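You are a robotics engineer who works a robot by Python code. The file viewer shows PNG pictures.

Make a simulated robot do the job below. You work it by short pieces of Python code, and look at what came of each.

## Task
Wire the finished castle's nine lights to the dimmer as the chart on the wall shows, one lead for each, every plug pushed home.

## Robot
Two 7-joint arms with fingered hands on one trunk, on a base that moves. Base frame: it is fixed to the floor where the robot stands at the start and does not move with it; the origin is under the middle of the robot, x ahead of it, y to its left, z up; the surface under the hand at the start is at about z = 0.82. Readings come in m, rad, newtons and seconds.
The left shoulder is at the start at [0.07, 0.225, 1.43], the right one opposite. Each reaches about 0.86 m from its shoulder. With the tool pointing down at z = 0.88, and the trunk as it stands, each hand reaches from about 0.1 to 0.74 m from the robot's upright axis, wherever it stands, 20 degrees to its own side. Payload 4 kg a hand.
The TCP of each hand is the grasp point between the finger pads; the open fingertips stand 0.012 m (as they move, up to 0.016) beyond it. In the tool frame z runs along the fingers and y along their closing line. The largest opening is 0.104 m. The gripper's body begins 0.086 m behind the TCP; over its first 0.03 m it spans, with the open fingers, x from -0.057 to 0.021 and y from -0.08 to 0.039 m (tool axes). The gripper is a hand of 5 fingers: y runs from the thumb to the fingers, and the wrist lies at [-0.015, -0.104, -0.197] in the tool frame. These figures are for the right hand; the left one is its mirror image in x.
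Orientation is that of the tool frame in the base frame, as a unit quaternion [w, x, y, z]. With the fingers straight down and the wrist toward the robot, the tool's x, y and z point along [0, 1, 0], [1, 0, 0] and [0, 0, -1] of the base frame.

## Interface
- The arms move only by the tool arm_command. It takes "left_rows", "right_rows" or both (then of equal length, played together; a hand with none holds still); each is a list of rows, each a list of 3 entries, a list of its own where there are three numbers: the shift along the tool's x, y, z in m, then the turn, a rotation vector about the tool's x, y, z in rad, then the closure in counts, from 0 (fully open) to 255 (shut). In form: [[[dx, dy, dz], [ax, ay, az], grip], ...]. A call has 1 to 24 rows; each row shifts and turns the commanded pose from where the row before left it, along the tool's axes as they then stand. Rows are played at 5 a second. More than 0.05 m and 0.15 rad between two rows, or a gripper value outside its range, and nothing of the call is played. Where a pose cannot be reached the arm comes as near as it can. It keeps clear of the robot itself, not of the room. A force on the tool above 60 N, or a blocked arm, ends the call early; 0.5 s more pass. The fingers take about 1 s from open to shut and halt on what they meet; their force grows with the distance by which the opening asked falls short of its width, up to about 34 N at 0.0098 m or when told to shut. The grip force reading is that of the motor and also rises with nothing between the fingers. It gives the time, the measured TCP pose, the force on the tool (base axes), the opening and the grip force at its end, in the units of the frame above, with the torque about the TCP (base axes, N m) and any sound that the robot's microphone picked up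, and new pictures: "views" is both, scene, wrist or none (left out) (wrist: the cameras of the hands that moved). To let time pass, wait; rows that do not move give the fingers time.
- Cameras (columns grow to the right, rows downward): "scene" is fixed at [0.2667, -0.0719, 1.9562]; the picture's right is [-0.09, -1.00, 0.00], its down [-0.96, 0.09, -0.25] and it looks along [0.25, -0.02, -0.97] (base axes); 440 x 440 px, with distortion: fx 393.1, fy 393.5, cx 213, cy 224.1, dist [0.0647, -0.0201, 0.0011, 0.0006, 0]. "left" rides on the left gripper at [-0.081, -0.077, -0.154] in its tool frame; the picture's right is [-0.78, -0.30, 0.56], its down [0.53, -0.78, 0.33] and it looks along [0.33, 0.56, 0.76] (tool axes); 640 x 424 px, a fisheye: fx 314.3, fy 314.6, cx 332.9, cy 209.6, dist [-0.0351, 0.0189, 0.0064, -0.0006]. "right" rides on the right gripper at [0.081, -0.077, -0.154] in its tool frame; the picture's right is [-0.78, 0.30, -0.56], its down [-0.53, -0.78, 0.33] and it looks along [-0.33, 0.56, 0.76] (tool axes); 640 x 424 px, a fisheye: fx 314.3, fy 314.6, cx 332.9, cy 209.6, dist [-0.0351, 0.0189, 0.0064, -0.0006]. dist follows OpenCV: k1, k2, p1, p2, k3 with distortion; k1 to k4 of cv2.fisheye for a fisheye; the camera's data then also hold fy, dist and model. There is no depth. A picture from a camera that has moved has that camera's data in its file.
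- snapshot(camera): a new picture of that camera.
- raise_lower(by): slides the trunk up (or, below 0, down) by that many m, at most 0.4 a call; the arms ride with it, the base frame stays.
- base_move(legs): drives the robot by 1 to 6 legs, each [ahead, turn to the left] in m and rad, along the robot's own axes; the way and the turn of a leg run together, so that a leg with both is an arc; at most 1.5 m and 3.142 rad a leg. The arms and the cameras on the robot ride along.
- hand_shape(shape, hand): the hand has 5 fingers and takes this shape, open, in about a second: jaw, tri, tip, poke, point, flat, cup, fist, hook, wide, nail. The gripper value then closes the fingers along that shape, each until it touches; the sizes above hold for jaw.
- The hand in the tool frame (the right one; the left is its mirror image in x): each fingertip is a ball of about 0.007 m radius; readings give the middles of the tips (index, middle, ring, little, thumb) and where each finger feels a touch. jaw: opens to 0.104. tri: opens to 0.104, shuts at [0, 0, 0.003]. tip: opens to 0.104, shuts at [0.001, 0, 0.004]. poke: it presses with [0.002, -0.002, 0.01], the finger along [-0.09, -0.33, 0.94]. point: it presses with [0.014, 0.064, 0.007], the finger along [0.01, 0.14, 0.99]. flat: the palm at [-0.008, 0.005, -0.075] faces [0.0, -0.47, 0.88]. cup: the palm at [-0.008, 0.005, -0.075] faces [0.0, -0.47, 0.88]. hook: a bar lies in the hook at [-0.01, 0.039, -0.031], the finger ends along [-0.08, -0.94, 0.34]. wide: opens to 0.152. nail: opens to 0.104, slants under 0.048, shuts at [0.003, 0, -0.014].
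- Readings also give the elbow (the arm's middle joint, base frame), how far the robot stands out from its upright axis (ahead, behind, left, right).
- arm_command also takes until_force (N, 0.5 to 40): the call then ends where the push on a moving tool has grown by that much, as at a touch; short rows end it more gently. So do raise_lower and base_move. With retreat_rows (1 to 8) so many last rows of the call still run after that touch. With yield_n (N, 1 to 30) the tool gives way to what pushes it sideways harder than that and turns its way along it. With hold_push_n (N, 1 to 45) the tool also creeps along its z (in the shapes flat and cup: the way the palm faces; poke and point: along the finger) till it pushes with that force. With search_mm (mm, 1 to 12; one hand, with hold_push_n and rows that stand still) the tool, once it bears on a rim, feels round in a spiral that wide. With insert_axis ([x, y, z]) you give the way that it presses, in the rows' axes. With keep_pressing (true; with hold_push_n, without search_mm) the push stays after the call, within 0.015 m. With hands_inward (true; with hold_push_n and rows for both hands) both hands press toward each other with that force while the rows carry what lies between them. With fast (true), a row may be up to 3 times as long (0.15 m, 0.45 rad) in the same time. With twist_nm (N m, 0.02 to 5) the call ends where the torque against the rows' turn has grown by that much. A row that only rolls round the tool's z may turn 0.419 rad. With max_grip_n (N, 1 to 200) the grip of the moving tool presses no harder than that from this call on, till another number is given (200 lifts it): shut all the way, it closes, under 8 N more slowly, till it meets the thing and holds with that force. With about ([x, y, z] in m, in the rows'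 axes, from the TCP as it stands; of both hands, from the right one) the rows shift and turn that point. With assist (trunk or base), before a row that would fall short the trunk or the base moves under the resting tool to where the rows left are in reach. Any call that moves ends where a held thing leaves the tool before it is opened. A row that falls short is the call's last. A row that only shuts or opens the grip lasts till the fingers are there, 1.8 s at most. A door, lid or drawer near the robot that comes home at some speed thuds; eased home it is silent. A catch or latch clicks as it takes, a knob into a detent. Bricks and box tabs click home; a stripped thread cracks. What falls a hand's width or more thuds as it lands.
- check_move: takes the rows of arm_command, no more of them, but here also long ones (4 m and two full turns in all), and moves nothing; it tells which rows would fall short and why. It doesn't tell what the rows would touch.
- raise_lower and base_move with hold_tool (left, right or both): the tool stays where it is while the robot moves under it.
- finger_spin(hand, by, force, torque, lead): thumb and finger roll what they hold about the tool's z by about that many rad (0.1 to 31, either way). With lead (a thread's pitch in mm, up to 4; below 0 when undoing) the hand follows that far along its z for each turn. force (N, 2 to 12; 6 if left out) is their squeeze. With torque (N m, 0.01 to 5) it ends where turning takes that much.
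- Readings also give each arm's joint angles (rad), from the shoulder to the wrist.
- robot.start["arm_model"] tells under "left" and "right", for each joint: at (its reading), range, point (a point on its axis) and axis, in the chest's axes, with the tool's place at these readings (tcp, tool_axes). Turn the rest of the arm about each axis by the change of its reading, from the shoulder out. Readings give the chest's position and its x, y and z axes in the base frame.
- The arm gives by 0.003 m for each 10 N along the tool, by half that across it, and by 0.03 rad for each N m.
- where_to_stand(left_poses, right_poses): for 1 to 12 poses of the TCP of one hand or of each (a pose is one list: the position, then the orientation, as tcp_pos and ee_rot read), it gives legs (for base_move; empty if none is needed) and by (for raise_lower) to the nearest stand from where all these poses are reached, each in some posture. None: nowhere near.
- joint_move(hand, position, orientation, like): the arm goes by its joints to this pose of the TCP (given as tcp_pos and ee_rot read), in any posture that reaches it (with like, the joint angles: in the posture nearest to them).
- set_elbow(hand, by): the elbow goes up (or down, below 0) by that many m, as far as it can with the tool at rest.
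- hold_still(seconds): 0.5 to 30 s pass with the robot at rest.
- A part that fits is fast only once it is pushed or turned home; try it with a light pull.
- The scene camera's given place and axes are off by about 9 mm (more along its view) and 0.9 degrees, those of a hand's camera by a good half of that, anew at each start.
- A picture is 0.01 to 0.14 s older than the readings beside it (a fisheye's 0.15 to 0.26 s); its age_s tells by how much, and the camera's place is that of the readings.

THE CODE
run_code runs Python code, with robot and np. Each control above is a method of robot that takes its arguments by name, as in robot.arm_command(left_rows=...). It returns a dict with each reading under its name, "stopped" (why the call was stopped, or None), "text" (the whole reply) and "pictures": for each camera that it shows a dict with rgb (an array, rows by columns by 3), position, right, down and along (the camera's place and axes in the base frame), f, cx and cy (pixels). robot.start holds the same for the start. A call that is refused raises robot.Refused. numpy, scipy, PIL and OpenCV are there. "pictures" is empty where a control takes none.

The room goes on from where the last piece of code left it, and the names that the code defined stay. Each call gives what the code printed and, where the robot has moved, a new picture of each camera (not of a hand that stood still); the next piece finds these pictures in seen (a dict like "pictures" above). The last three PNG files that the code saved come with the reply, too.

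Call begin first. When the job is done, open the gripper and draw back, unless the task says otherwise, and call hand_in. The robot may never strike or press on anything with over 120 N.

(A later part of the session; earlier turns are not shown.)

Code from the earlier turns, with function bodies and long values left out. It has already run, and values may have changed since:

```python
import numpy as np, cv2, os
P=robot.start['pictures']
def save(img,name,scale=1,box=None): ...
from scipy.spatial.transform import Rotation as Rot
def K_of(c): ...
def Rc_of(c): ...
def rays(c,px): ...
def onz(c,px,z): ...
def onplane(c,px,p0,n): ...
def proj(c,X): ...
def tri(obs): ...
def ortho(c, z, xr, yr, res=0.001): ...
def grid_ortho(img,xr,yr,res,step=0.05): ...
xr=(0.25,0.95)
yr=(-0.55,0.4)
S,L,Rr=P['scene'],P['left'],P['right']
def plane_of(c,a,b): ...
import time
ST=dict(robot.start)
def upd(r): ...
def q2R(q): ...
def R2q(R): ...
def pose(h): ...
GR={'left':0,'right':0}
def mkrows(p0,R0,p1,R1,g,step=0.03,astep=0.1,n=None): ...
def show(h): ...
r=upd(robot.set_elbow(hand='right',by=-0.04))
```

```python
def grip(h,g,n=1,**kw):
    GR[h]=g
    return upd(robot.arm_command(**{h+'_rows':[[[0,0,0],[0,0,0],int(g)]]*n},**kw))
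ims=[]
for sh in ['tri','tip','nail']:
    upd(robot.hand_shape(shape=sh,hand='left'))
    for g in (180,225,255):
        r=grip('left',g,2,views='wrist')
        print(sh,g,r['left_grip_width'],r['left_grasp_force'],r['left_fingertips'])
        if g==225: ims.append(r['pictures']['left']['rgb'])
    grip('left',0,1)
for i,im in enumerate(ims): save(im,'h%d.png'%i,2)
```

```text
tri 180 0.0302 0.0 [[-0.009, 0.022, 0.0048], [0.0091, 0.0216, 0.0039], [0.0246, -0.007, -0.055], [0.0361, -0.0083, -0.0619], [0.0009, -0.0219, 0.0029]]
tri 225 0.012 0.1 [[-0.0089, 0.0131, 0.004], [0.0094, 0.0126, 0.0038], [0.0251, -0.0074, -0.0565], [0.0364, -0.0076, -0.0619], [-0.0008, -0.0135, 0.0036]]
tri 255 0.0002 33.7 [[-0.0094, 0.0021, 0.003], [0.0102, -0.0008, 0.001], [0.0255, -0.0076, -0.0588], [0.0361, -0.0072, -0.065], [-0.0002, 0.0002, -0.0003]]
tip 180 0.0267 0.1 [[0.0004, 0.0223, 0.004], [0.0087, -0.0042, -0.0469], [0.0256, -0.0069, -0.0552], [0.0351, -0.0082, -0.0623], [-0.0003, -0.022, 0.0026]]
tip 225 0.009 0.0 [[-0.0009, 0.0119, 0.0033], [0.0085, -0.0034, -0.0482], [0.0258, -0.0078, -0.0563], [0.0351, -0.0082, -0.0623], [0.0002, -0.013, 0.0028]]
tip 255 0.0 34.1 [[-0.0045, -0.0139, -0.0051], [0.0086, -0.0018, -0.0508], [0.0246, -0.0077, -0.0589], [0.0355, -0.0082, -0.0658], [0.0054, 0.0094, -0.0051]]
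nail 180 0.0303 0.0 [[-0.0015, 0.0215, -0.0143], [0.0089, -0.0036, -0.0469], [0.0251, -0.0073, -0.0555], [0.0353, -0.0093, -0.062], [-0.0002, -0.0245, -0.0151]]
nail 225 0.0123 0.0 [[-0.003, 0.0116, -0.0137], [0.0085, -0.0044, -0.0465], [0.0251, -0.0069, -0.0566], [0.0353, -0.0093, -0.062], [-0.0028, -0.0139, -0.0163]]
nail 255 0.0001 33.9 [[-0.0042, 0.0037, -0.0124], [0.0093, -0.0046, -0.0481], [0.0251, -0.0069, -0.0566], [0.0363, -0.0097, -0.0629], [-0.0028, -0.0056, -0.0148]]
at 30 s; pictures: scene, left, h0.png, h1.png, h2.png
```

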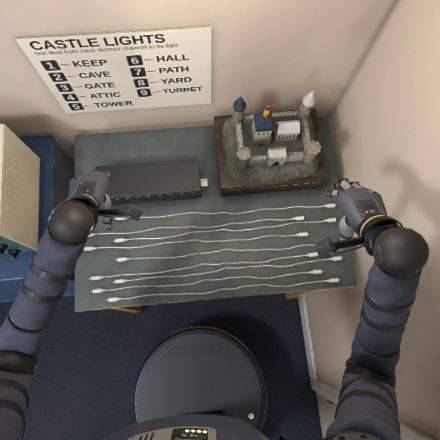

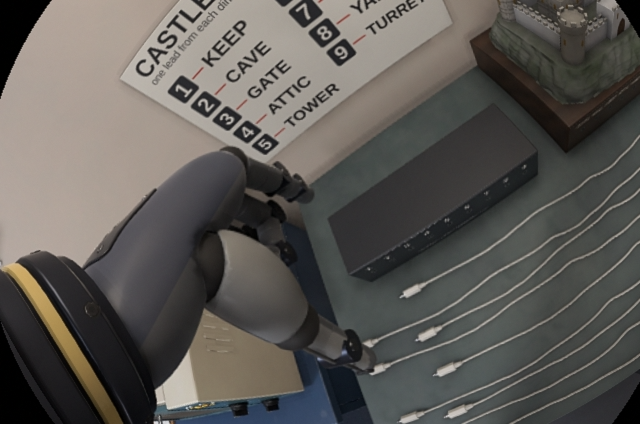

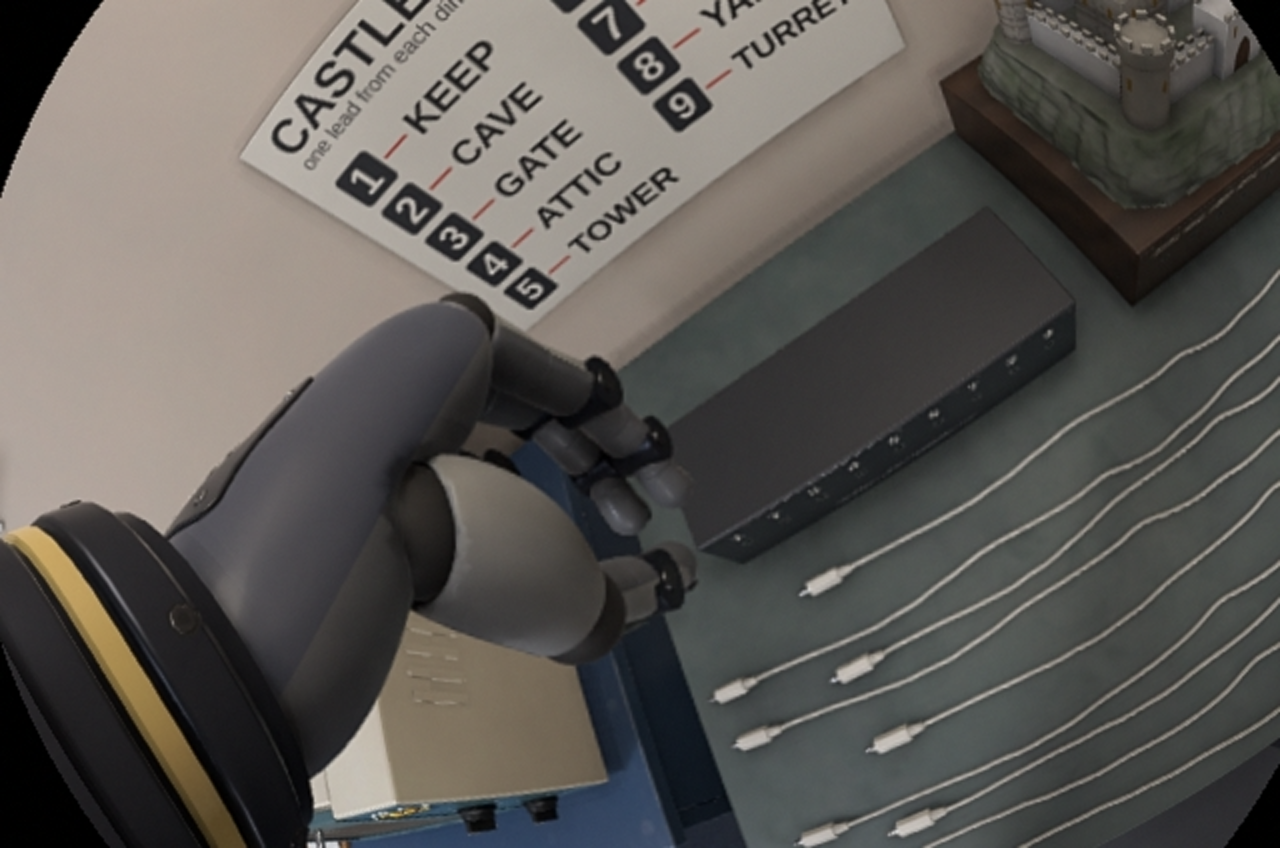

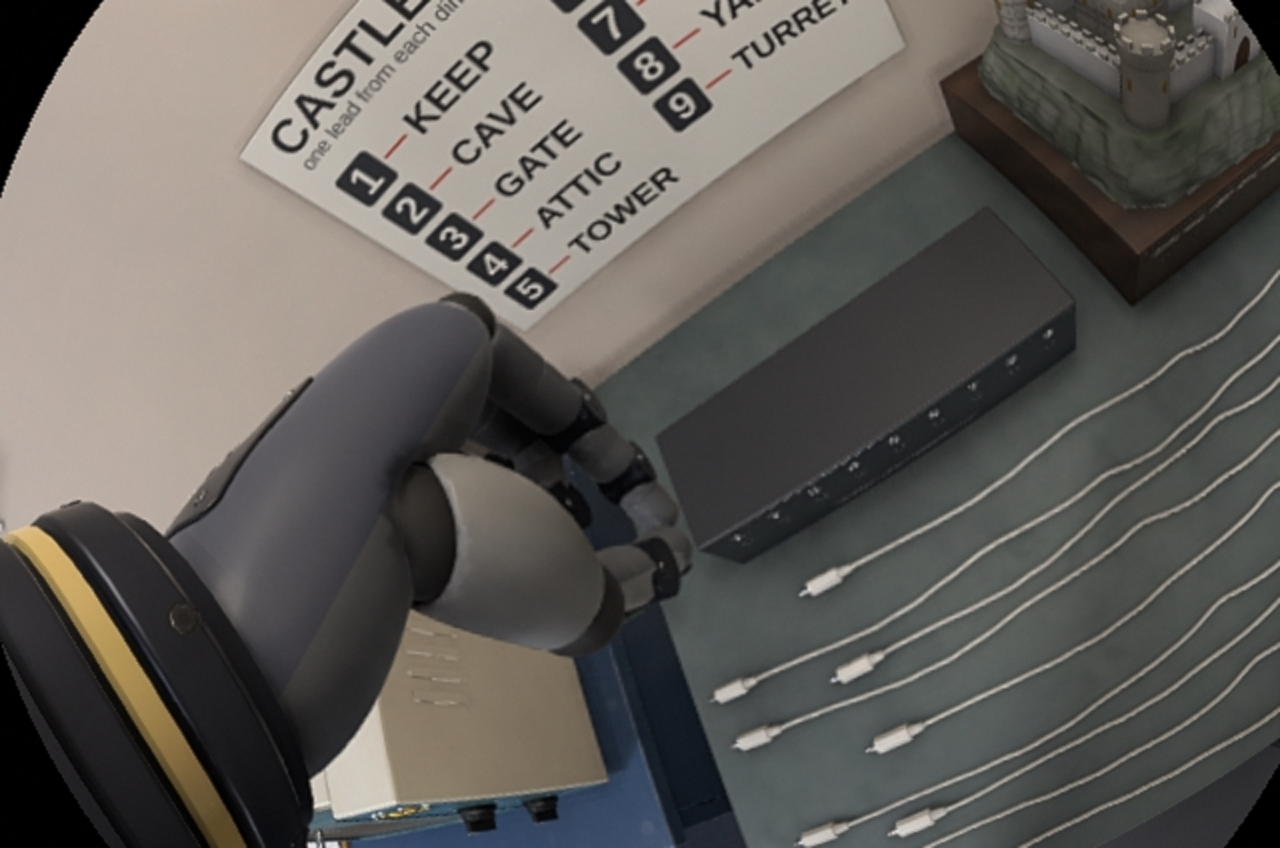

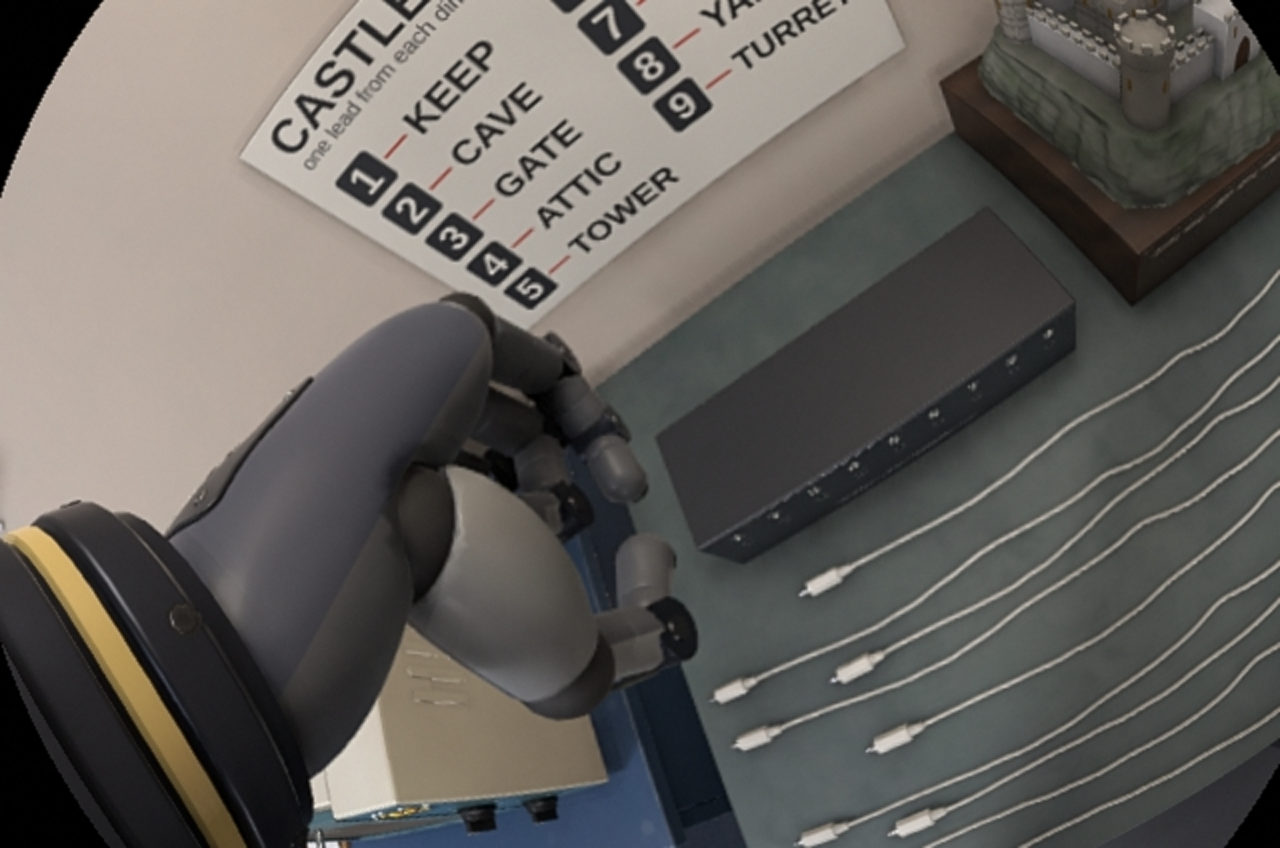

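```python
AM=robot.start['arm_model']
def fk(h,q,chest=None):
    m=AM[h];R=np.eye(3);t=np.zeros(3);pts=[]
    for i in range(7):
        a=np.array(m['axis'][i]);a/=np.linalg.norm(a);p=np.array(m['point'][i])
        pts.append(R@p+t)
        Ri=Rot.from_rotvec(a*(q[i]-m['at'][i])).as_matrix()
        t=R@(p-Ri@p)+t;R=R@Ri
    p=R@np.array(m['tcp'])+t;Rt=R@np.array(m['tool_axes']).T
    if chest is None: cp=np.array(ST['chest position']);cR=np.array(ST['chest axes']).T
    else: cp,cR=chest
    return cR@p+cp,cR@Rt,np.array(pts)@cR.T+cp
print(fk('right',ST['right_joint angles']))
def Rdown(yaw):
    return Rot.from_euler('z',yaw).as_matrix()@np.array([[0,1,0],[1,0,0],[0,0,-1.]]).T
def Rplug(h,yaw,tilt,roll=0):
    """tool orientation for a plug pointing at heading yaw (deg); tilt leans the hand back; roll stands the hand up"""
    s=1 if h=='left' else -1
    R=Rdown(-s*np.pi/2)
    R=Rot.from_euler('y',-np.radians(tilt)).as_matrix()@R
    R=Rot.from_euler('x',s*np.radians(roll)).as_matrix()@R
    return Rot.from_euler('z',np.radians(yaw)).as_matrix()@R
print(Rplug('left',0,30),Rplug('left',0,0,20)@np.array([0.015,-0.104,-0.197]),Rplug('right',0,0,20)@np.array([-0.015,-0.104,-0.197]))
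def move(h,p,R=None,g=None,step=0.03,astep=0.1,n=None,chunk=24,quiet=False,**kw):
    p0,R0=pose(h)
    if R is None: R=R0
    if g is None: g=GR[h]
    GR[h]=g
    rows=mkrows(p0,R0,np.array(p,float),R,g,step,astep,n)
    views=kw.pop('views',None)
    for i in range(0,len(rows),chunk):
        k2=dict(kw)
        if views and i+chunk>=len(rows): k2['views']=views
        r=upd(robot.arm_command(**{h+'_rows':rows[i:i+chunk]},**k2))
        if r['stopped']: break
    if not quiet: show(h)
    return r
def chk(h,p,R):
    p0,R0=pose(h)
    rows=mkrows(p0,R0,np.array(p,float),R,GR[h],n=12)
    return robot.check_move(**{h+'_rows':rows})['text']
print(chk('left',[0.56,0.08,0.93],Rplug('left',0,30)))
print(chk('left',[0.62,0.08,0.855],Rplug('left',0,30)))
print(chk('left',[0.62,0.08,0.855],Rplug('left',0,0)))
print(chk('right',[0.62,-0.4,0.855],Rplug('right',0,30,20)))
```

```text
(array([ 0.4554, -0.3397,  1.1768]), array([[ 0.0009,  1.    ,  0.0004],
       [ 1.    , -0.0009,  0.0006],
       [ 0.0006,  0.0004, -1.    ]]), array([[ 0.0706, -0.1547,  1.4311],
       [ 0.0706, -0.2247,  1.4311],
       [ 0.0881, -0.2637,  1.3417],
       [ 0.1475, -0.3598,  1.1393],
       [ 0.2223, -0.3645,  1.2073],
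       [ 0.3509, -0.3548,  1.3741],
       [ 0.384 , -0.3548,  1.3302]]))
[[ 0.866  0.     0.5  ]
 [ 0.    -1.     0.   ]
 [ 0.5    0.    -0.866]] [0.015  0.0304 0.2207] [ 0.015  -0.0304  0.2207]
every row is in reach
left fingertips at the last pose, as now bent (base frame): [[0.56, 0.022, 0.927], [0.544, 0.084, 0.974], [0.554, 0.088, 0.989], [0.56, 0.088, 1.001], [0.56, 0.139, 0.928]]
every row is in reach
left fingertips at the last pose, as now bent (base frame): [[0.62, 0.022, 0.852], [0.604, 0.084, 0.899], [0.614, 0.088, 0.914], [0.62, 0.089, 0.926], [0.62, 0.139, 0.852]]
left hand would fall short: row 11, 12 (row 11: the arm is stretched; short by 0.011 m and 0.07 rad; the last pose is in reach with the trunk moved by -0.2 m; with assist the robot looks for a place from which the rows are in reach)
left fingertips at the last pose, as now bent (base frame): [[0.619, 0.022, 0.852], [0.628, 0.084, 0.901], [0.644, 0.088, 0.909], [0.655, 0.089, 0.916], [0.619, 0.139, 0.853]]
every row is in reach
right fingertips at the last pose, as now bent (base frame): [[0.615, -0.346, 0.831], [0.631, -0.342, 0.837], [0.643, -0.338, 0.849], [0.647, -0.332, 0.872], [0.62, -0.455, 0.874]]
at 33 s; pictures: scene
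```

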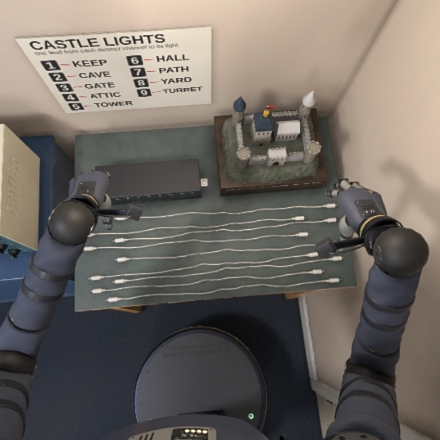

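```python
upd(robot.hand_shape(shape='tip',hand='left'))
GR['left']=180
r=move('left',[0.58,0.08,1.0],Rplug('left',0,35))
r=move('left',[0.62,0.08,0.94],Rplug('left',0,45),views='wrist')
print(ST['left_joint angles'],ST['chest position'])
V={}
V['L1']=r['pictures']['left']
save(V['L1']['rgb'],'l.png',2)
def face(c,x,yr,zr,res=0.0003):
    ys=np.arange(yr[1],yr[0],-res);zs=np.arange(zr[1],zr[0],-res)
    Z,Y=np.meshgrid(zs,ys,indexing='ij')
    p=proj(c,np.c_[np.full(Z.size,x),Y.ravel(),Z.ravel()]).astype(np.float32)
    return cv2.remap(c['rgb'],p[:,0].reshape(Z.shape),p[:,1].reshape(Z.shape),cv2.INTER_CUBIC)
def gam(im,g=0.6): return (255*(im/255.)**g).astype(np.uint8)
save(gam(face(V['L1'],0.645,(-0.1,0.26),(0.80,0.90))),'f.png')
```

```text
left t=40.1 p [0.5807 0.0802 0.9993] F [ 1.1 -0.8 -0.2] w 0.0287 gf 0.0 elb [0.2571 0.399  1.2162] out [0.604, 0.27, 0.476, 0.428] stop None
left t=41.3 p [0.6181 0.0791 0.9405] F [-0.5  0.2  0.3] w 0.0287 gf 0.0 elb [0.266  0.3689 1.2052] out [0.634, 0.27, 0.443, 0.429] stop None
[0.681, 0.492, -1.196, 1.253, 1.138, -0.29, -1.34] [0.0009, 0.0002, 1.431]
at 41 s; pictures: scene, left, l.png, f.png
```

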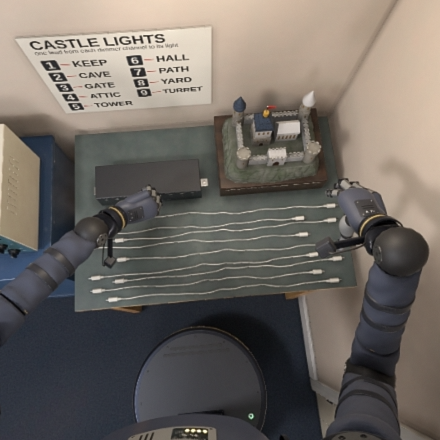

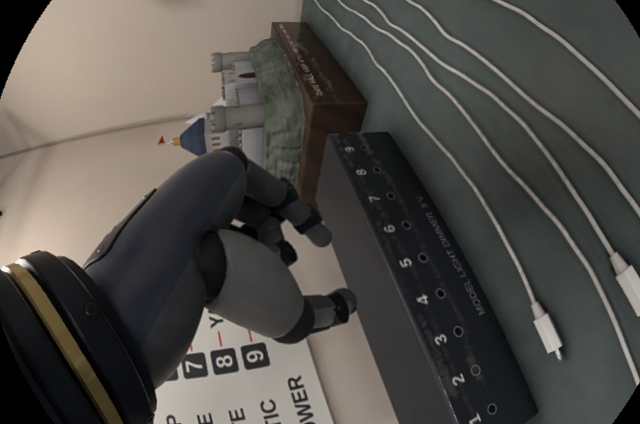

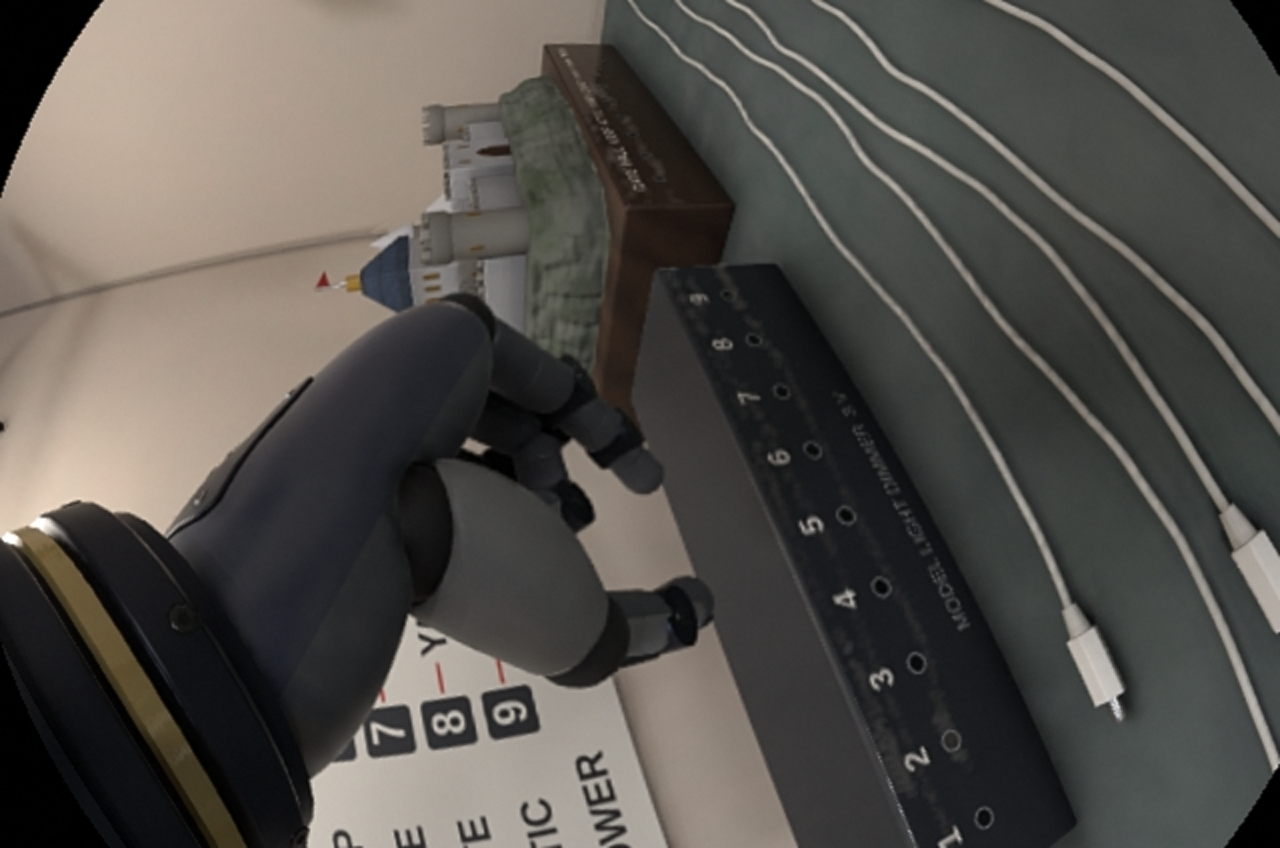

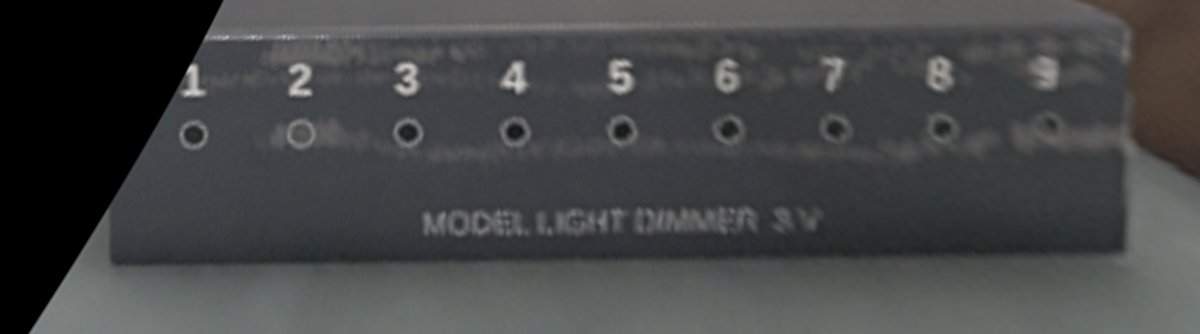

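```python
def snap(h,name=None):
    r=robot.snapshot(camera=h)
    c=dict(r['pictures'][h])
    if h!='scene': c['tcp'],c['Rt']=pose(h)
    c['hand']=h
    if name: V[name]=c
    return c
snap('left','L1')
views=[([0.65,0.12,0.95],(0,45,15)),([0.66,0.02,0.94],(0,55,15)),([0.60,0.14,0.93],(20,35,0)),([0.58,0.05,0.90],(0,30,20)),([0.64,-0.03,0.94],(15,45,0))]
for i,(p,a) in enumerate(views):
    t=chk('left',p,Rplug('left',*a))
    if not t.startswith('every'): print(i,t); continue
    move('left',p,Rplug('left',*a))
    time.sleep(0.4)
    snap('left','L%d'%(i+2))
save(np.vstack([gam(face(V[k],0.645,(-0.1,0.26),(0.81,0.90))) for k in V]),'f.png')
```

```text
left t=42.2 p [0.6529 0.1195 0.9496] F [0.3 0.9 0.3] w 0.0287 gf 0.0 elb [0.2809 0.3566 1.2124] out [0.667, 0.27, 0.436, 0.429] stop None
left t=43.5 p [0.6593 0.0201 0.941 ] F [-0.3 -0.6  0.1] w 0.0287 gf 0.0 elb [0.2792 0.2791 1.1791] out [0.674, 0.27, 0.36, 0.429] stop None
left t=45.1 p [0.5977 0.1407 0.9277] F [-0.4  0.5  0.1] w 0.0287 gf 0.0 elb [0.2137 0.3695 1.1692] out [0.628, 0.27, 0.45, 0.428] stop None
left t=46.7 p [0.5803 0.0501 0.9005] F [-0.3  0.4 -0.6] w 0.0287 gf 0.1 elb [0.2786 0.2934 1.1807] out [0.611, 0.27, 0.374, 0.428] stop None
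left t=48.2 p [ 0.6409 -0.0299  0.9405] F [-0.6 -0.7 -0.1] w 0.0287 gf 0.0 elb [0.2567 0.2291 1.1566] out [0.662, 0.27, 0.311, 0.429] stop None
at 48 s; pictures: scene, left, f.png
```

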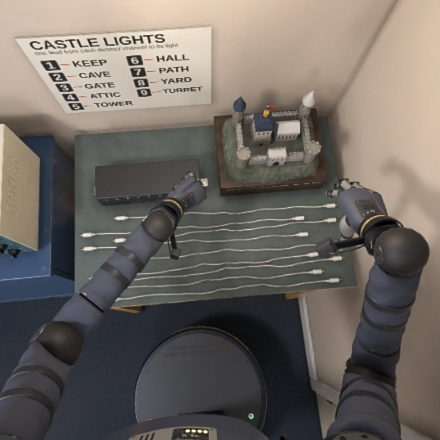

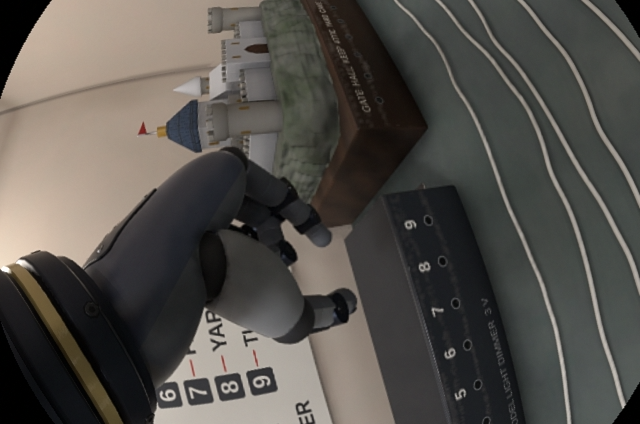

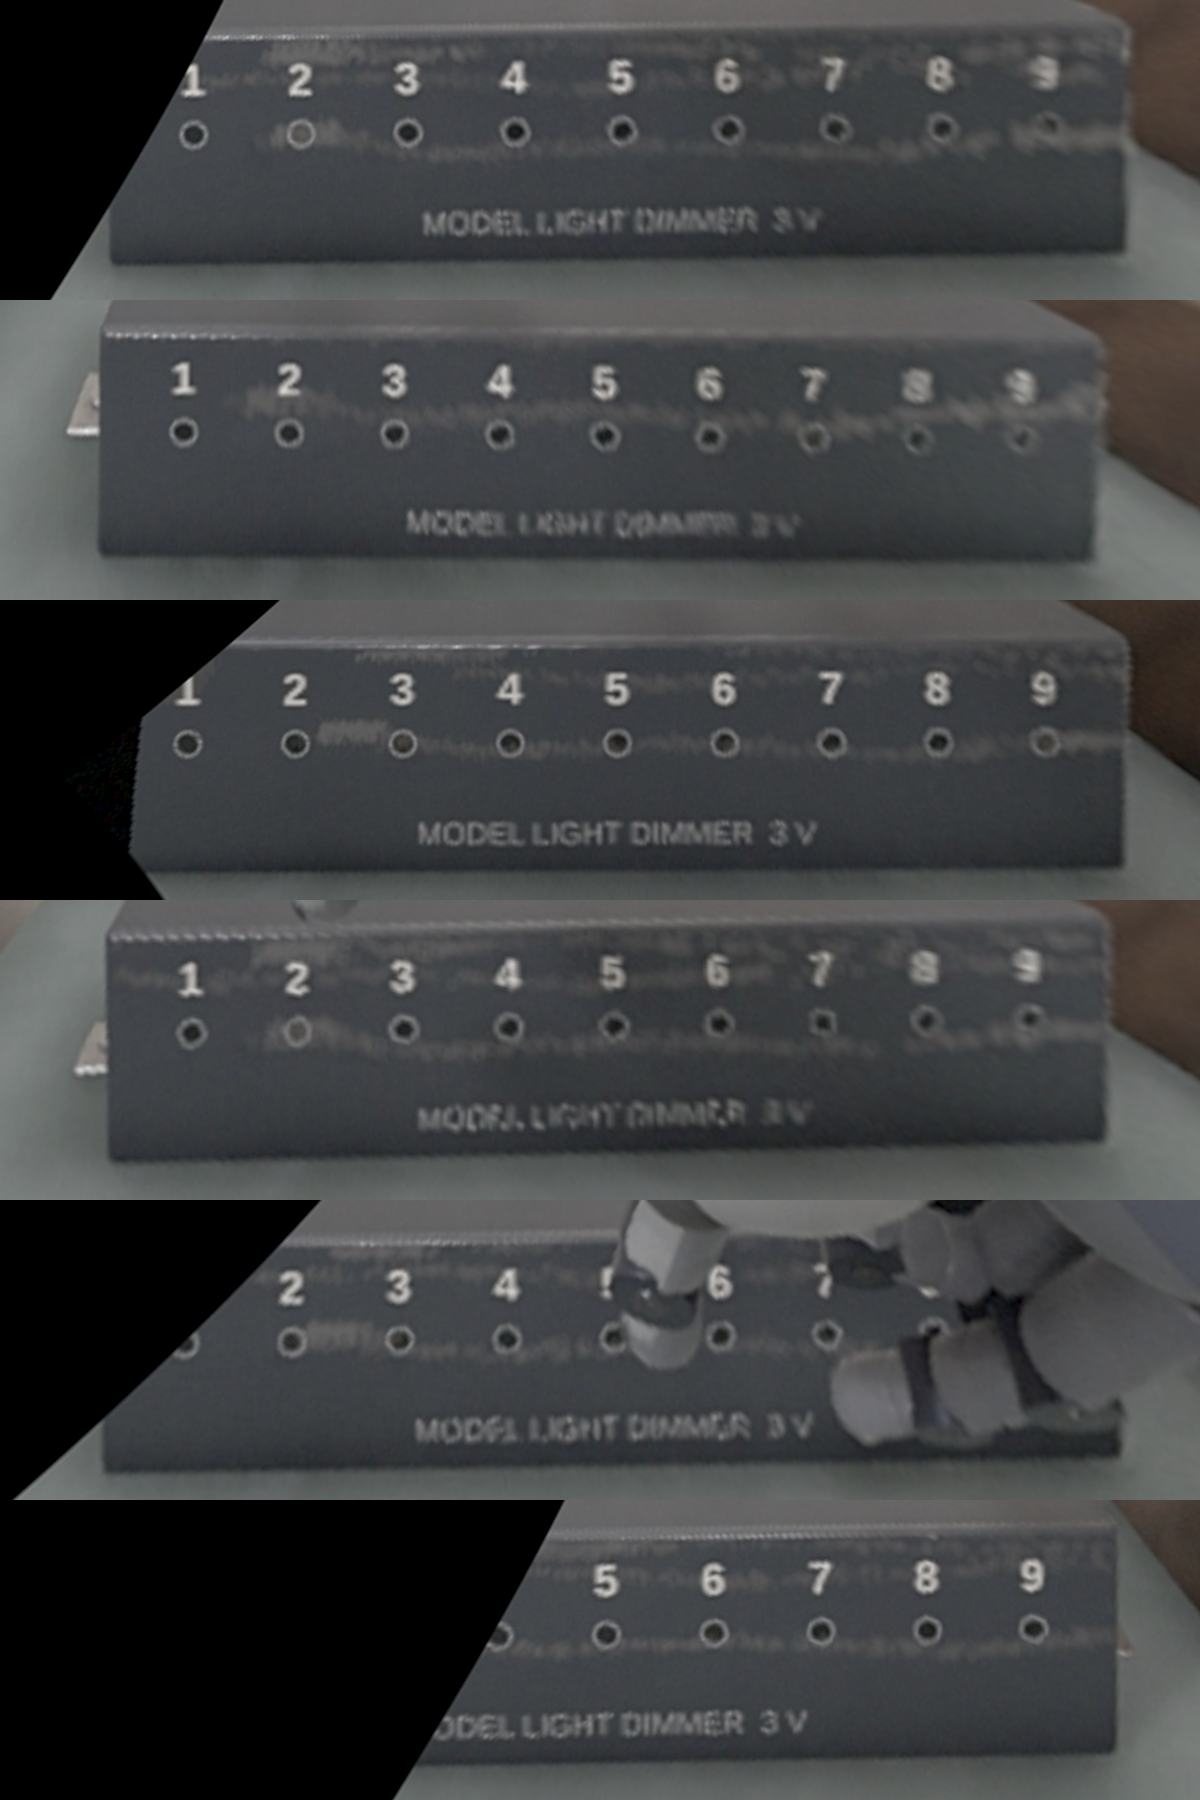

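```python
for k,c in V.items():
    print(k,c['Rt'].T@(c['position']-c['tcp']),Rot.from_matrix(c['Rt'].T@Rc_of(c)).as_rotvec())
move('left',[0.56,-0.05,0.97],Rplug('left',10,45))
for p,a in [([0.55,-0.17,0.95],(0,45,10))]:
    t=chk('left',p,Rplug('left',*a));print(t)
    if t.startswith('every'):
        move('left',p,Rplug('left',*a));time.sleep(0.4);c=snap('left','LC1')
        save(gam(face(c,0.645,(-0.46,-0.1),(0.81,0.90))),'f.png')
```

```text
L1 [-0.0805 -0.076  -0.1537] [-0.6721 -0.6752 -2.5047]
L2 [-0.0828 -0.077  -0.1543] [-0.6727 -0.6715 -2.5092]
L3 [-0.0829 -0.0775 -0.1538] [-0.6741 -0.6734 -2.507 ]
L4 [-0.079  -0.0766 -0.1539] [-0.6753 -0.6738 -2.5065]
L5 [-0.081  -0.0766 -0.1552] [-0.6737 -0.6724 -2.5094]
L6 [-0.0814 -0.076  -0.1551] [-0.6759 -0.6695 -2.5084]
left t=49.3 p [ 0.5601 -0.0491  0.9689] F [0.  0.  0.7] w 0.0287 gf 0.1 elb [0.2085 0.2653 1.1336] out [0.579, 0.27, 0.34, 0.429] stop None
every row is in reach
left fingertips at the last pose, as now bent (base frame): [[0.553, -0.192, 0.944], [0.523, -0.174, 0.99], [0.528, -0.174, 1.008], [0.532, -0.175, 1.02], [0.552, -0.147, 0.953]]
left t=50.8 p [ 0.551  -0.1711  0.9505] F [-0.7 -0.6  0.4] w 0.0287 gf 0.1 elb [0.2609 0.1678 1.1651] out [0.565, 0.27, 0.308, 0.429] stop None
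at 51 s; pictures: scene, left, f.png
```

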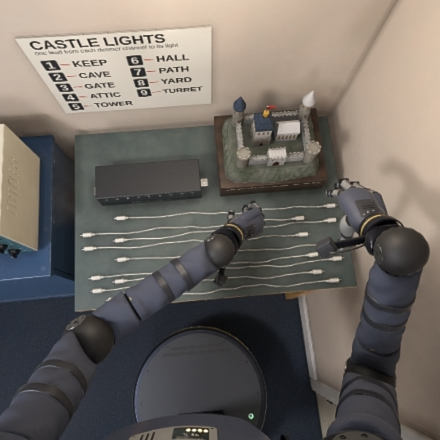

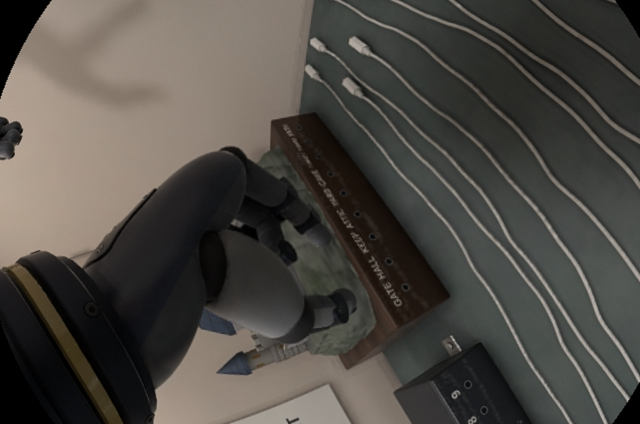

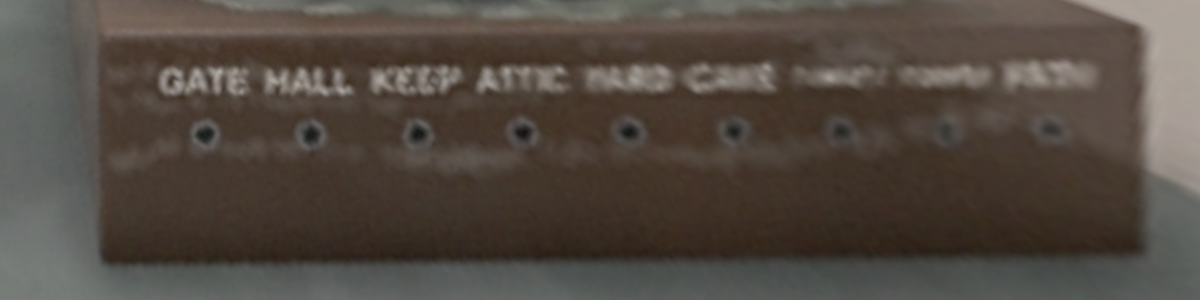

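```python
r=robot.snapshot(camera='left');print([k for k in r.keys()])
def snap(h,name=None,wait=0.5):
    if wait: upd(robot.hold_still(seconds=wait))
    r=robot.snapshot(camera=h)
    c=dict(r['pictures'][h])
    if h!='scene':
        c['tcp'],c['Rt']=pose(h); c['q']=ST[h+'_joint angles']; c['tips']=np.array(ST[h+'_fingertips'])
    c['hand']=h
    if name: V[name]=c
    return c
def planeview(c,o,u,v,ur,vr,res):
    us=np.arange(ur[0],ur[1],res);vs=np.arange(vr[0],vr[1],res)
    VV,UU=np.meshgrid(vs,us,indexing='ij')
    X=np.array(o)+UU.reshape(-1,1)*np.array(u)+VV.reshape(-1,1)*np.array(v)
    p=proj(c,X).astype(np.float32)
    return cv2.remap(c['rgb'],p[:,0].reshape(UU.shape),p[:,1].reshape(UU.shape),cv2.INTER_CUBIC)
move('left',[0.56,0.10,0.98],Rplug('left',30,40))
grip('left',215,2)
c=snap('left','H1')
im=gam(planeview(c,c['tcp'],c['Rt'][:,1],c['Rt'][:,2],(-0.07,0.07),(-0.09,0.03),0.0002)).copy()
for t in c['tips']: cv2.circle(im,(int((t[1]+0.07)/0.0002),int((t[2]+0.09)/0.0002)),35,(255,0,0),1)
for a in np.arange(0,700,50): cv2.line(im,(a,590),(a,600),(255,255,0),1); cv2.line(im,(0,a),(10,a),(255,255,0),1)
save(im,'h.png',1.5);print(c['tips'])
```

```text
['stopped', 'text', 'taken', 'pictures']
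left t=53.4 p [0.5599 0.1001 0.98  ] F [0.3 0.1 0.1] w 0.0287 gf 0.1 elb [0.1895 0.3529 1.1502] out [0.588, 0.27, 0.431, 0.429] stop None
[[-0.0008  0.0149  0.0039]
 [ 0.0089 -0.0041 -0.0473]
 [ 0.0258 -0.007  -0.0548]
 [ 0.0371 -0.0086 -0.062 ]
 [ 0.0001 -0.0159  0.003 ]]
at 55 s; pictures: scene, left, h.png
```

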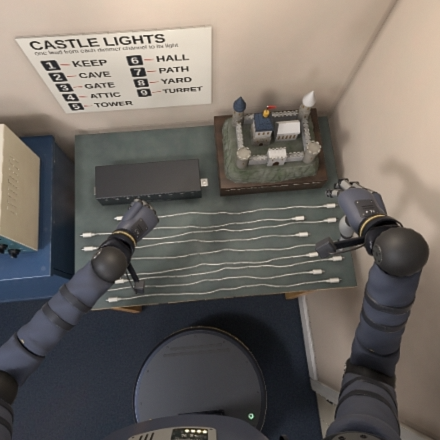

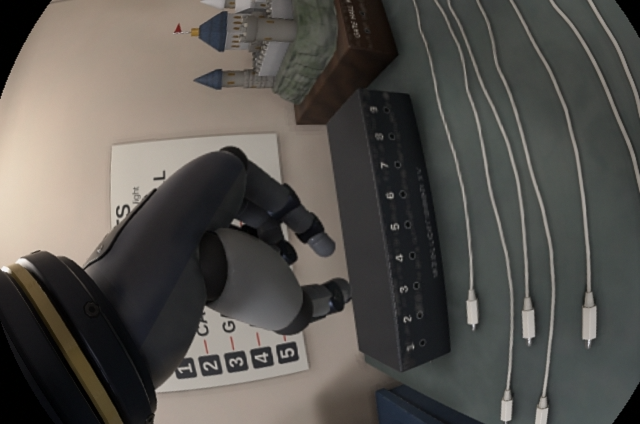

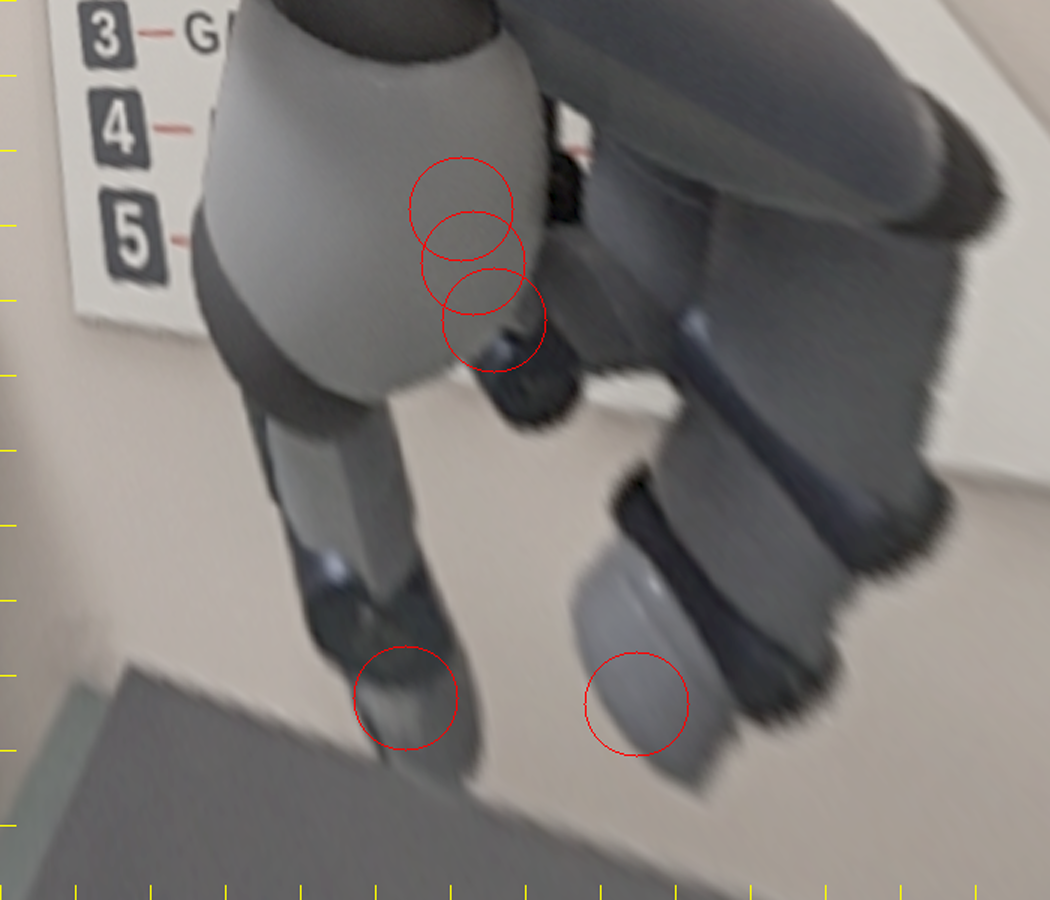

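```python
from scipy.optimize import least_squares
def ring_tpl(res):
    n=int(0.0065/res);yy,xx=np.mgrid[-n:n+1,-n:n+1]*res;r=np.hypot(xx,yy)
    return (np.exp(-((r-0.0038)/0.0008)**2)-0.8*(r<0.0028)).astype(np.float32)
def find_ring(c,X,win=0.008,res=0.0002):
    half=win+0.0065
    im=planeview(c,X,[0,-1,0],[0,0,-1],(-half,half),(-half,half),res).astype(np.float32).mean(2)
    m=cv2.matchTemplate(im,ring_tpl(res),cv2.TM_CCOEFF_NORMED)
    j=np.unravel_index(m.argmax(),m.shape);n=int(0.0065/res)
    Y=np.array(X)+np.array([0,-1,0])*(-half+(j[1]+n)*res)+np.array([0,0,-1])*(-half+(j[0]+n)*res)
    return Y,proj(c,Y)[0],float(m.max())
vs=[([0.52,0.17,0.93],(45,35,0)),([0.57,0.22,0.93],(60,45,0)),([0.55,0.10,0.92],(0,15,0)),([0.60,0.16,0.95],(0,50,-10))]
for i,(p,a) in enumerate(vs):
    t=chk('left',p,Rplug('left',*a))
    if not t.startswith('every'): print(i,t); continue
    move('left',p,Rplug('left',*a))
    snap('left','L%d'%(i+7))
xr=(0.44,0.66);yr=(0.1,0.32)
save(np.vstack([np.hstack([ortho(V[k],0.826,xr,yr,0.0004) for k in ks if k in V]) for ks in (['L7','L8'],['L4','L10'])]),'o.png')
```

```text
left t=56.3 p [0.5207 0.171  0.9287] F [ 0.2  0.2 -0.3] w 0.0165 gf 0.0 elb [0.1295 0.3633 1.1368] out [0.555, 0.27, 0.443, 0.429] stop None
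left t=58.0 p [0.5682 0.2203 0.9306] F [0.1 0.1 0.5] w 0.0165 gf 0.1 elb [0.1481 0.3172 1.1227] out [0.604, 0.27, 0.395, 0.429] stop None
left t=61.2 p [0.5513 0.1    0.9208] F [-0.3  0.2 -0.4] w 0.0165 gf 0.1 elb [0.2639 0.3707 1.2047] out [0.595, 0.27, 0.448, 0.429] stop None
left t=63.6 p [0.6004 0.1606 0.9505] F [ 0.7  0.5 -0.9] w 0.0165 gf 0.0 elb [0.1831 0.3908 1.1669] out [0.616, 0.27, 0.468, 0.429] stop None
at 64 s; pictures: scene, left, o.png
```

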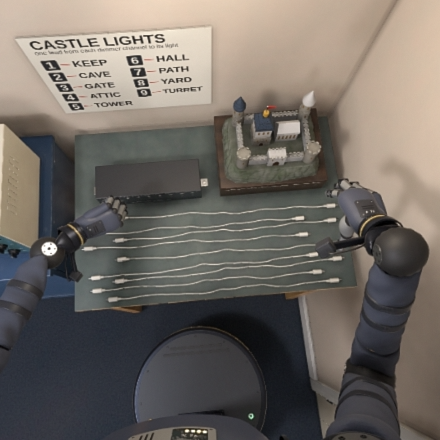

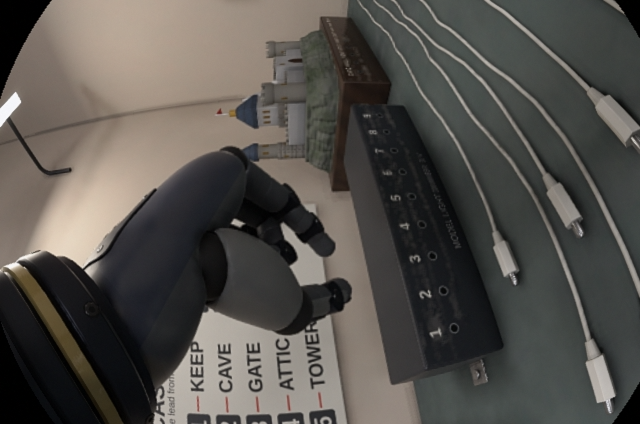

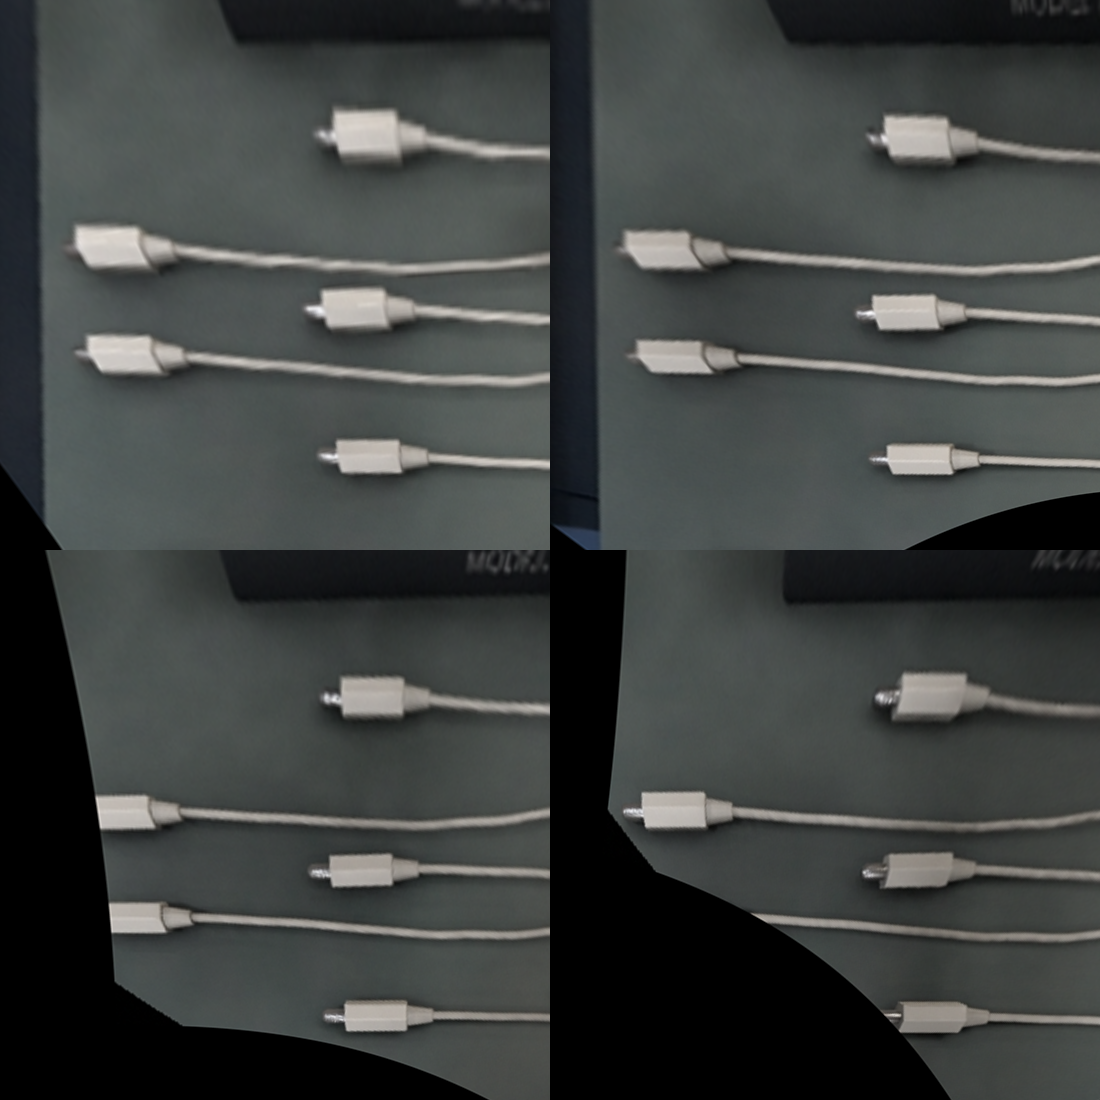

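```python
def corr(c,x):
    c2=dict(c);R=Rc_of(c)
    c2['position']=np.array(c['position'])+R@x[:3]
    R2=R@Rot.from_rotvec(x[3:6]).as_matrix()
    c2['right'],c2['down'],c2['along']=R2.T
    return c2
def socks(s): # x,y,z of the middle socket, yaw, pitch
    return np.array([[s[0]-np.sin(s[3])*(4-i)*s[4],s[1]+np.cos(s[3])*(4-i)*s[4],s[2]] for i in range(9)])
def inview(c,X,m=12):
    p=proj(c,X)[0]; return m<p[0]<640-m and m<p[1]<424-m and np.hypot(p[0]-333,p[1]-210)<330
def gather(keys,sk,x,thr=0.5,win=0.008):
    ob=[]
    for k in keys:
        c=corr(V[k],x)
        for i,X in enumerate(sk):
            if not inview(c,X): continue
            Y,px,sc=find_ring(c,X,win)
            if sc>thr: ob.append((k,i,px))
    return ob
def ba(obsets,s0s,x0,fixcam=False):
    keys=sorted({o[0] for ob in obsets for o in ob})
    ns=len(s0s)
    def res(v):
        x=v[:6];out=[]
        pv=v[6+5*ns:].reshape(-1,6)
        cs={k:corr(V[k],x+pv[j]) for j,k in enumerate(keys)}
        for a,ob in enumerate(obsets):
            sk=socks(v[6+5*a:11+5*a])
            for k,i,px in ob: out+=list((proj(cs[k],sk[i])[0]-px)/0.3)
        out+=list((x-(x0 if fixcam else 0))/(np.array([.004]*3+[.008]*3)*(0.01 if fixcam else 1)))
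        out+=list((pv/np.array([.0005]*3+[.0015]*3)).ravel())
        return np.array(out)
    v0=np.r_[x0,np.concatenate(s0s),np.zeros(6*len(keys))]
    so=least_squares(res,v0,loss='soft_l1',x_scale=0.001)
    cov=np.linalg.inv(so.jac.T@so.jac);sd=np.sqrt(np.diag(cov))
    n=sum(len(o) for o in obsets)
    print('n',n,'rms px',np.sqrt(np.mean(so.fun[:2*n]**2))*0.3)
    print('cam',so.x[:6],'sd',sd[:6])
    for a in range(ns): print('sock',so.x[6+5*a:11+5*a],'sd',sd[6+5*a:11+5*a])
    print(keys);print(so.x[6+5*ns:].reshape(-1,6)*1000)
    return so.x[:6],[so.x[6+5*a:11+5*a] for a in range(ns)]
XC={'left':np.zeros(6),'right':np.zeros(6)}
sD=np.array([0.645,0.075,0.86,0,0.032]);sC=np.array([0.645,-0.288,0.86,0,0.032])
keys=[k for k in V if k[0] in 'LH']
for it in range(2):
    oD=gather(keys,socks(sD),XC['left'],win=0.008 if it==0 else 0.004);oC=gather(['LC1','L6'],socks(sC),XC['left'],win=0.008 if it==0 else 0.004)
    XC['left'],(sD,sC)=ba([oD,oC],[sD,sC],XC['left'])
```

```text
n 93 rms px 0.12500872706318317
cam [ 0.0007  0.0049 -0.0002  0.0047  0.0046  0.0028] sd [0.0011 0.0008 0.0008 0.0026 0.0022 0.0016]
sock [0.6414 0.0802 0.8624 0.0034 0.0312] sd [0.0008 0.0008 0.0011 0.003  0.0001]
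sock [ 0.6429 -0.2829  0.8621 -0.0009  0.0314] sd [0.0017 0.0016 0.0014 0.0053 0.0002]
['H1', 'L1', 'L10', 'L2', 'L3', 'L4', 'L5', 'L6', 'L7', 'L8', 'L9', 'LC1']
[[ -0.3574  -0.0671   0.1886   0.2188  -1.206   -0.1016]
 [  1.2955   0.1445   0.4775  -1.4357   1.0399  -0.3768]
 [  0.2883  -0.2622   0.1606   0.7321   1.6556   0.764 ]
 [ -0.7245  -2.8522  -1.4671   2.3     -5.1695 -16.4124]
 [  0.0656   0.3505  -0.9518  -3.0832  -0.0638  -4.1104]
 [  0.1493  -0.4522   0.0266   2.0465   0.8386   5.3079]
 [  0.176    0.2605   0.3369  -0.1392   0.7775   1.2559]
 [  0.5876   0.0103   0.3105   0.6417   1.0593   1.89  ]
 [  0.0824   0.0404  -0.4413   0.231    0.2907  -0.2288]
 [ -0.3555   0.3789   0.1443  -0.9226  -0.4395  -0.7743]
 [ -0.3026   0.2462  -0.298   -0.7646  -0.6154   0.3907]
 [ -0.3572  -0.0558   0.119   -0.0251  -1.26    -0.2681]]
n 86 rms px 0.12724748403566766
cam [ 0.0004  0.0047 -0.0002  0.004   0.005   0.0034] sd [0.0011 0.0008 0.0008 0.0025 0.0022 0.0016]
sock [0.6414 0.0802 0.8627 0.0029 0.0312] sd [0.0008 0.0008 0.0011 0.0028 0.0001]
sock [ 0.643  -0.2828  0.8622 -0.0005  0.0314] sd [0.0017 0.0016 0.0013 0.0052 0.0002]
['H1', 'L1', 'L10', 'L2', 'L3', 'L4', 'L5', 'L6', 'L7', 'L8', 'L9', 'LC1']
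[[-0.3859 -0.0979  0.1895  0.4065 -1.3329 -0.1386]
 [ 1.1607  0.1176  0.1313 -1.0924  0.9229 -0.587 ]
 [ 0.2481 -0.3348  0.0177  0.9256  1.281   0.4581]
 [-0.2357 -4.2253  0.2974  0.7043 -0.8206 -1.1481]
 [ 0.0004  0.4214 -1.1666 -2.8817 -0.2361 -3.9491]
 [ 0.0975 -0.4367 -0.101   2.3674  0.7131  5.1989]
 [ 0.1899  0.2944  0.3067 -0.2319  0.8027  1.1072]
 [ 0.656   0.06    0.3225  0.5762  1.1054  2.1269]
 [-0.0027  0.0387 -0.6393  0.3083  0.0422 -0.1891]
 [-0.4416  0.3991  0.0545 -0.8415 -0.4908 -0.863 ]
 [-0.2541  0.1795 -0.4012 -0.5864 -0.6307  0.2726]
 [-0.3165 -0.022   0.0998 -0.0767 -1.12   -0.2226]]
at 64 s; pictures: none, as the robot has not moved
```

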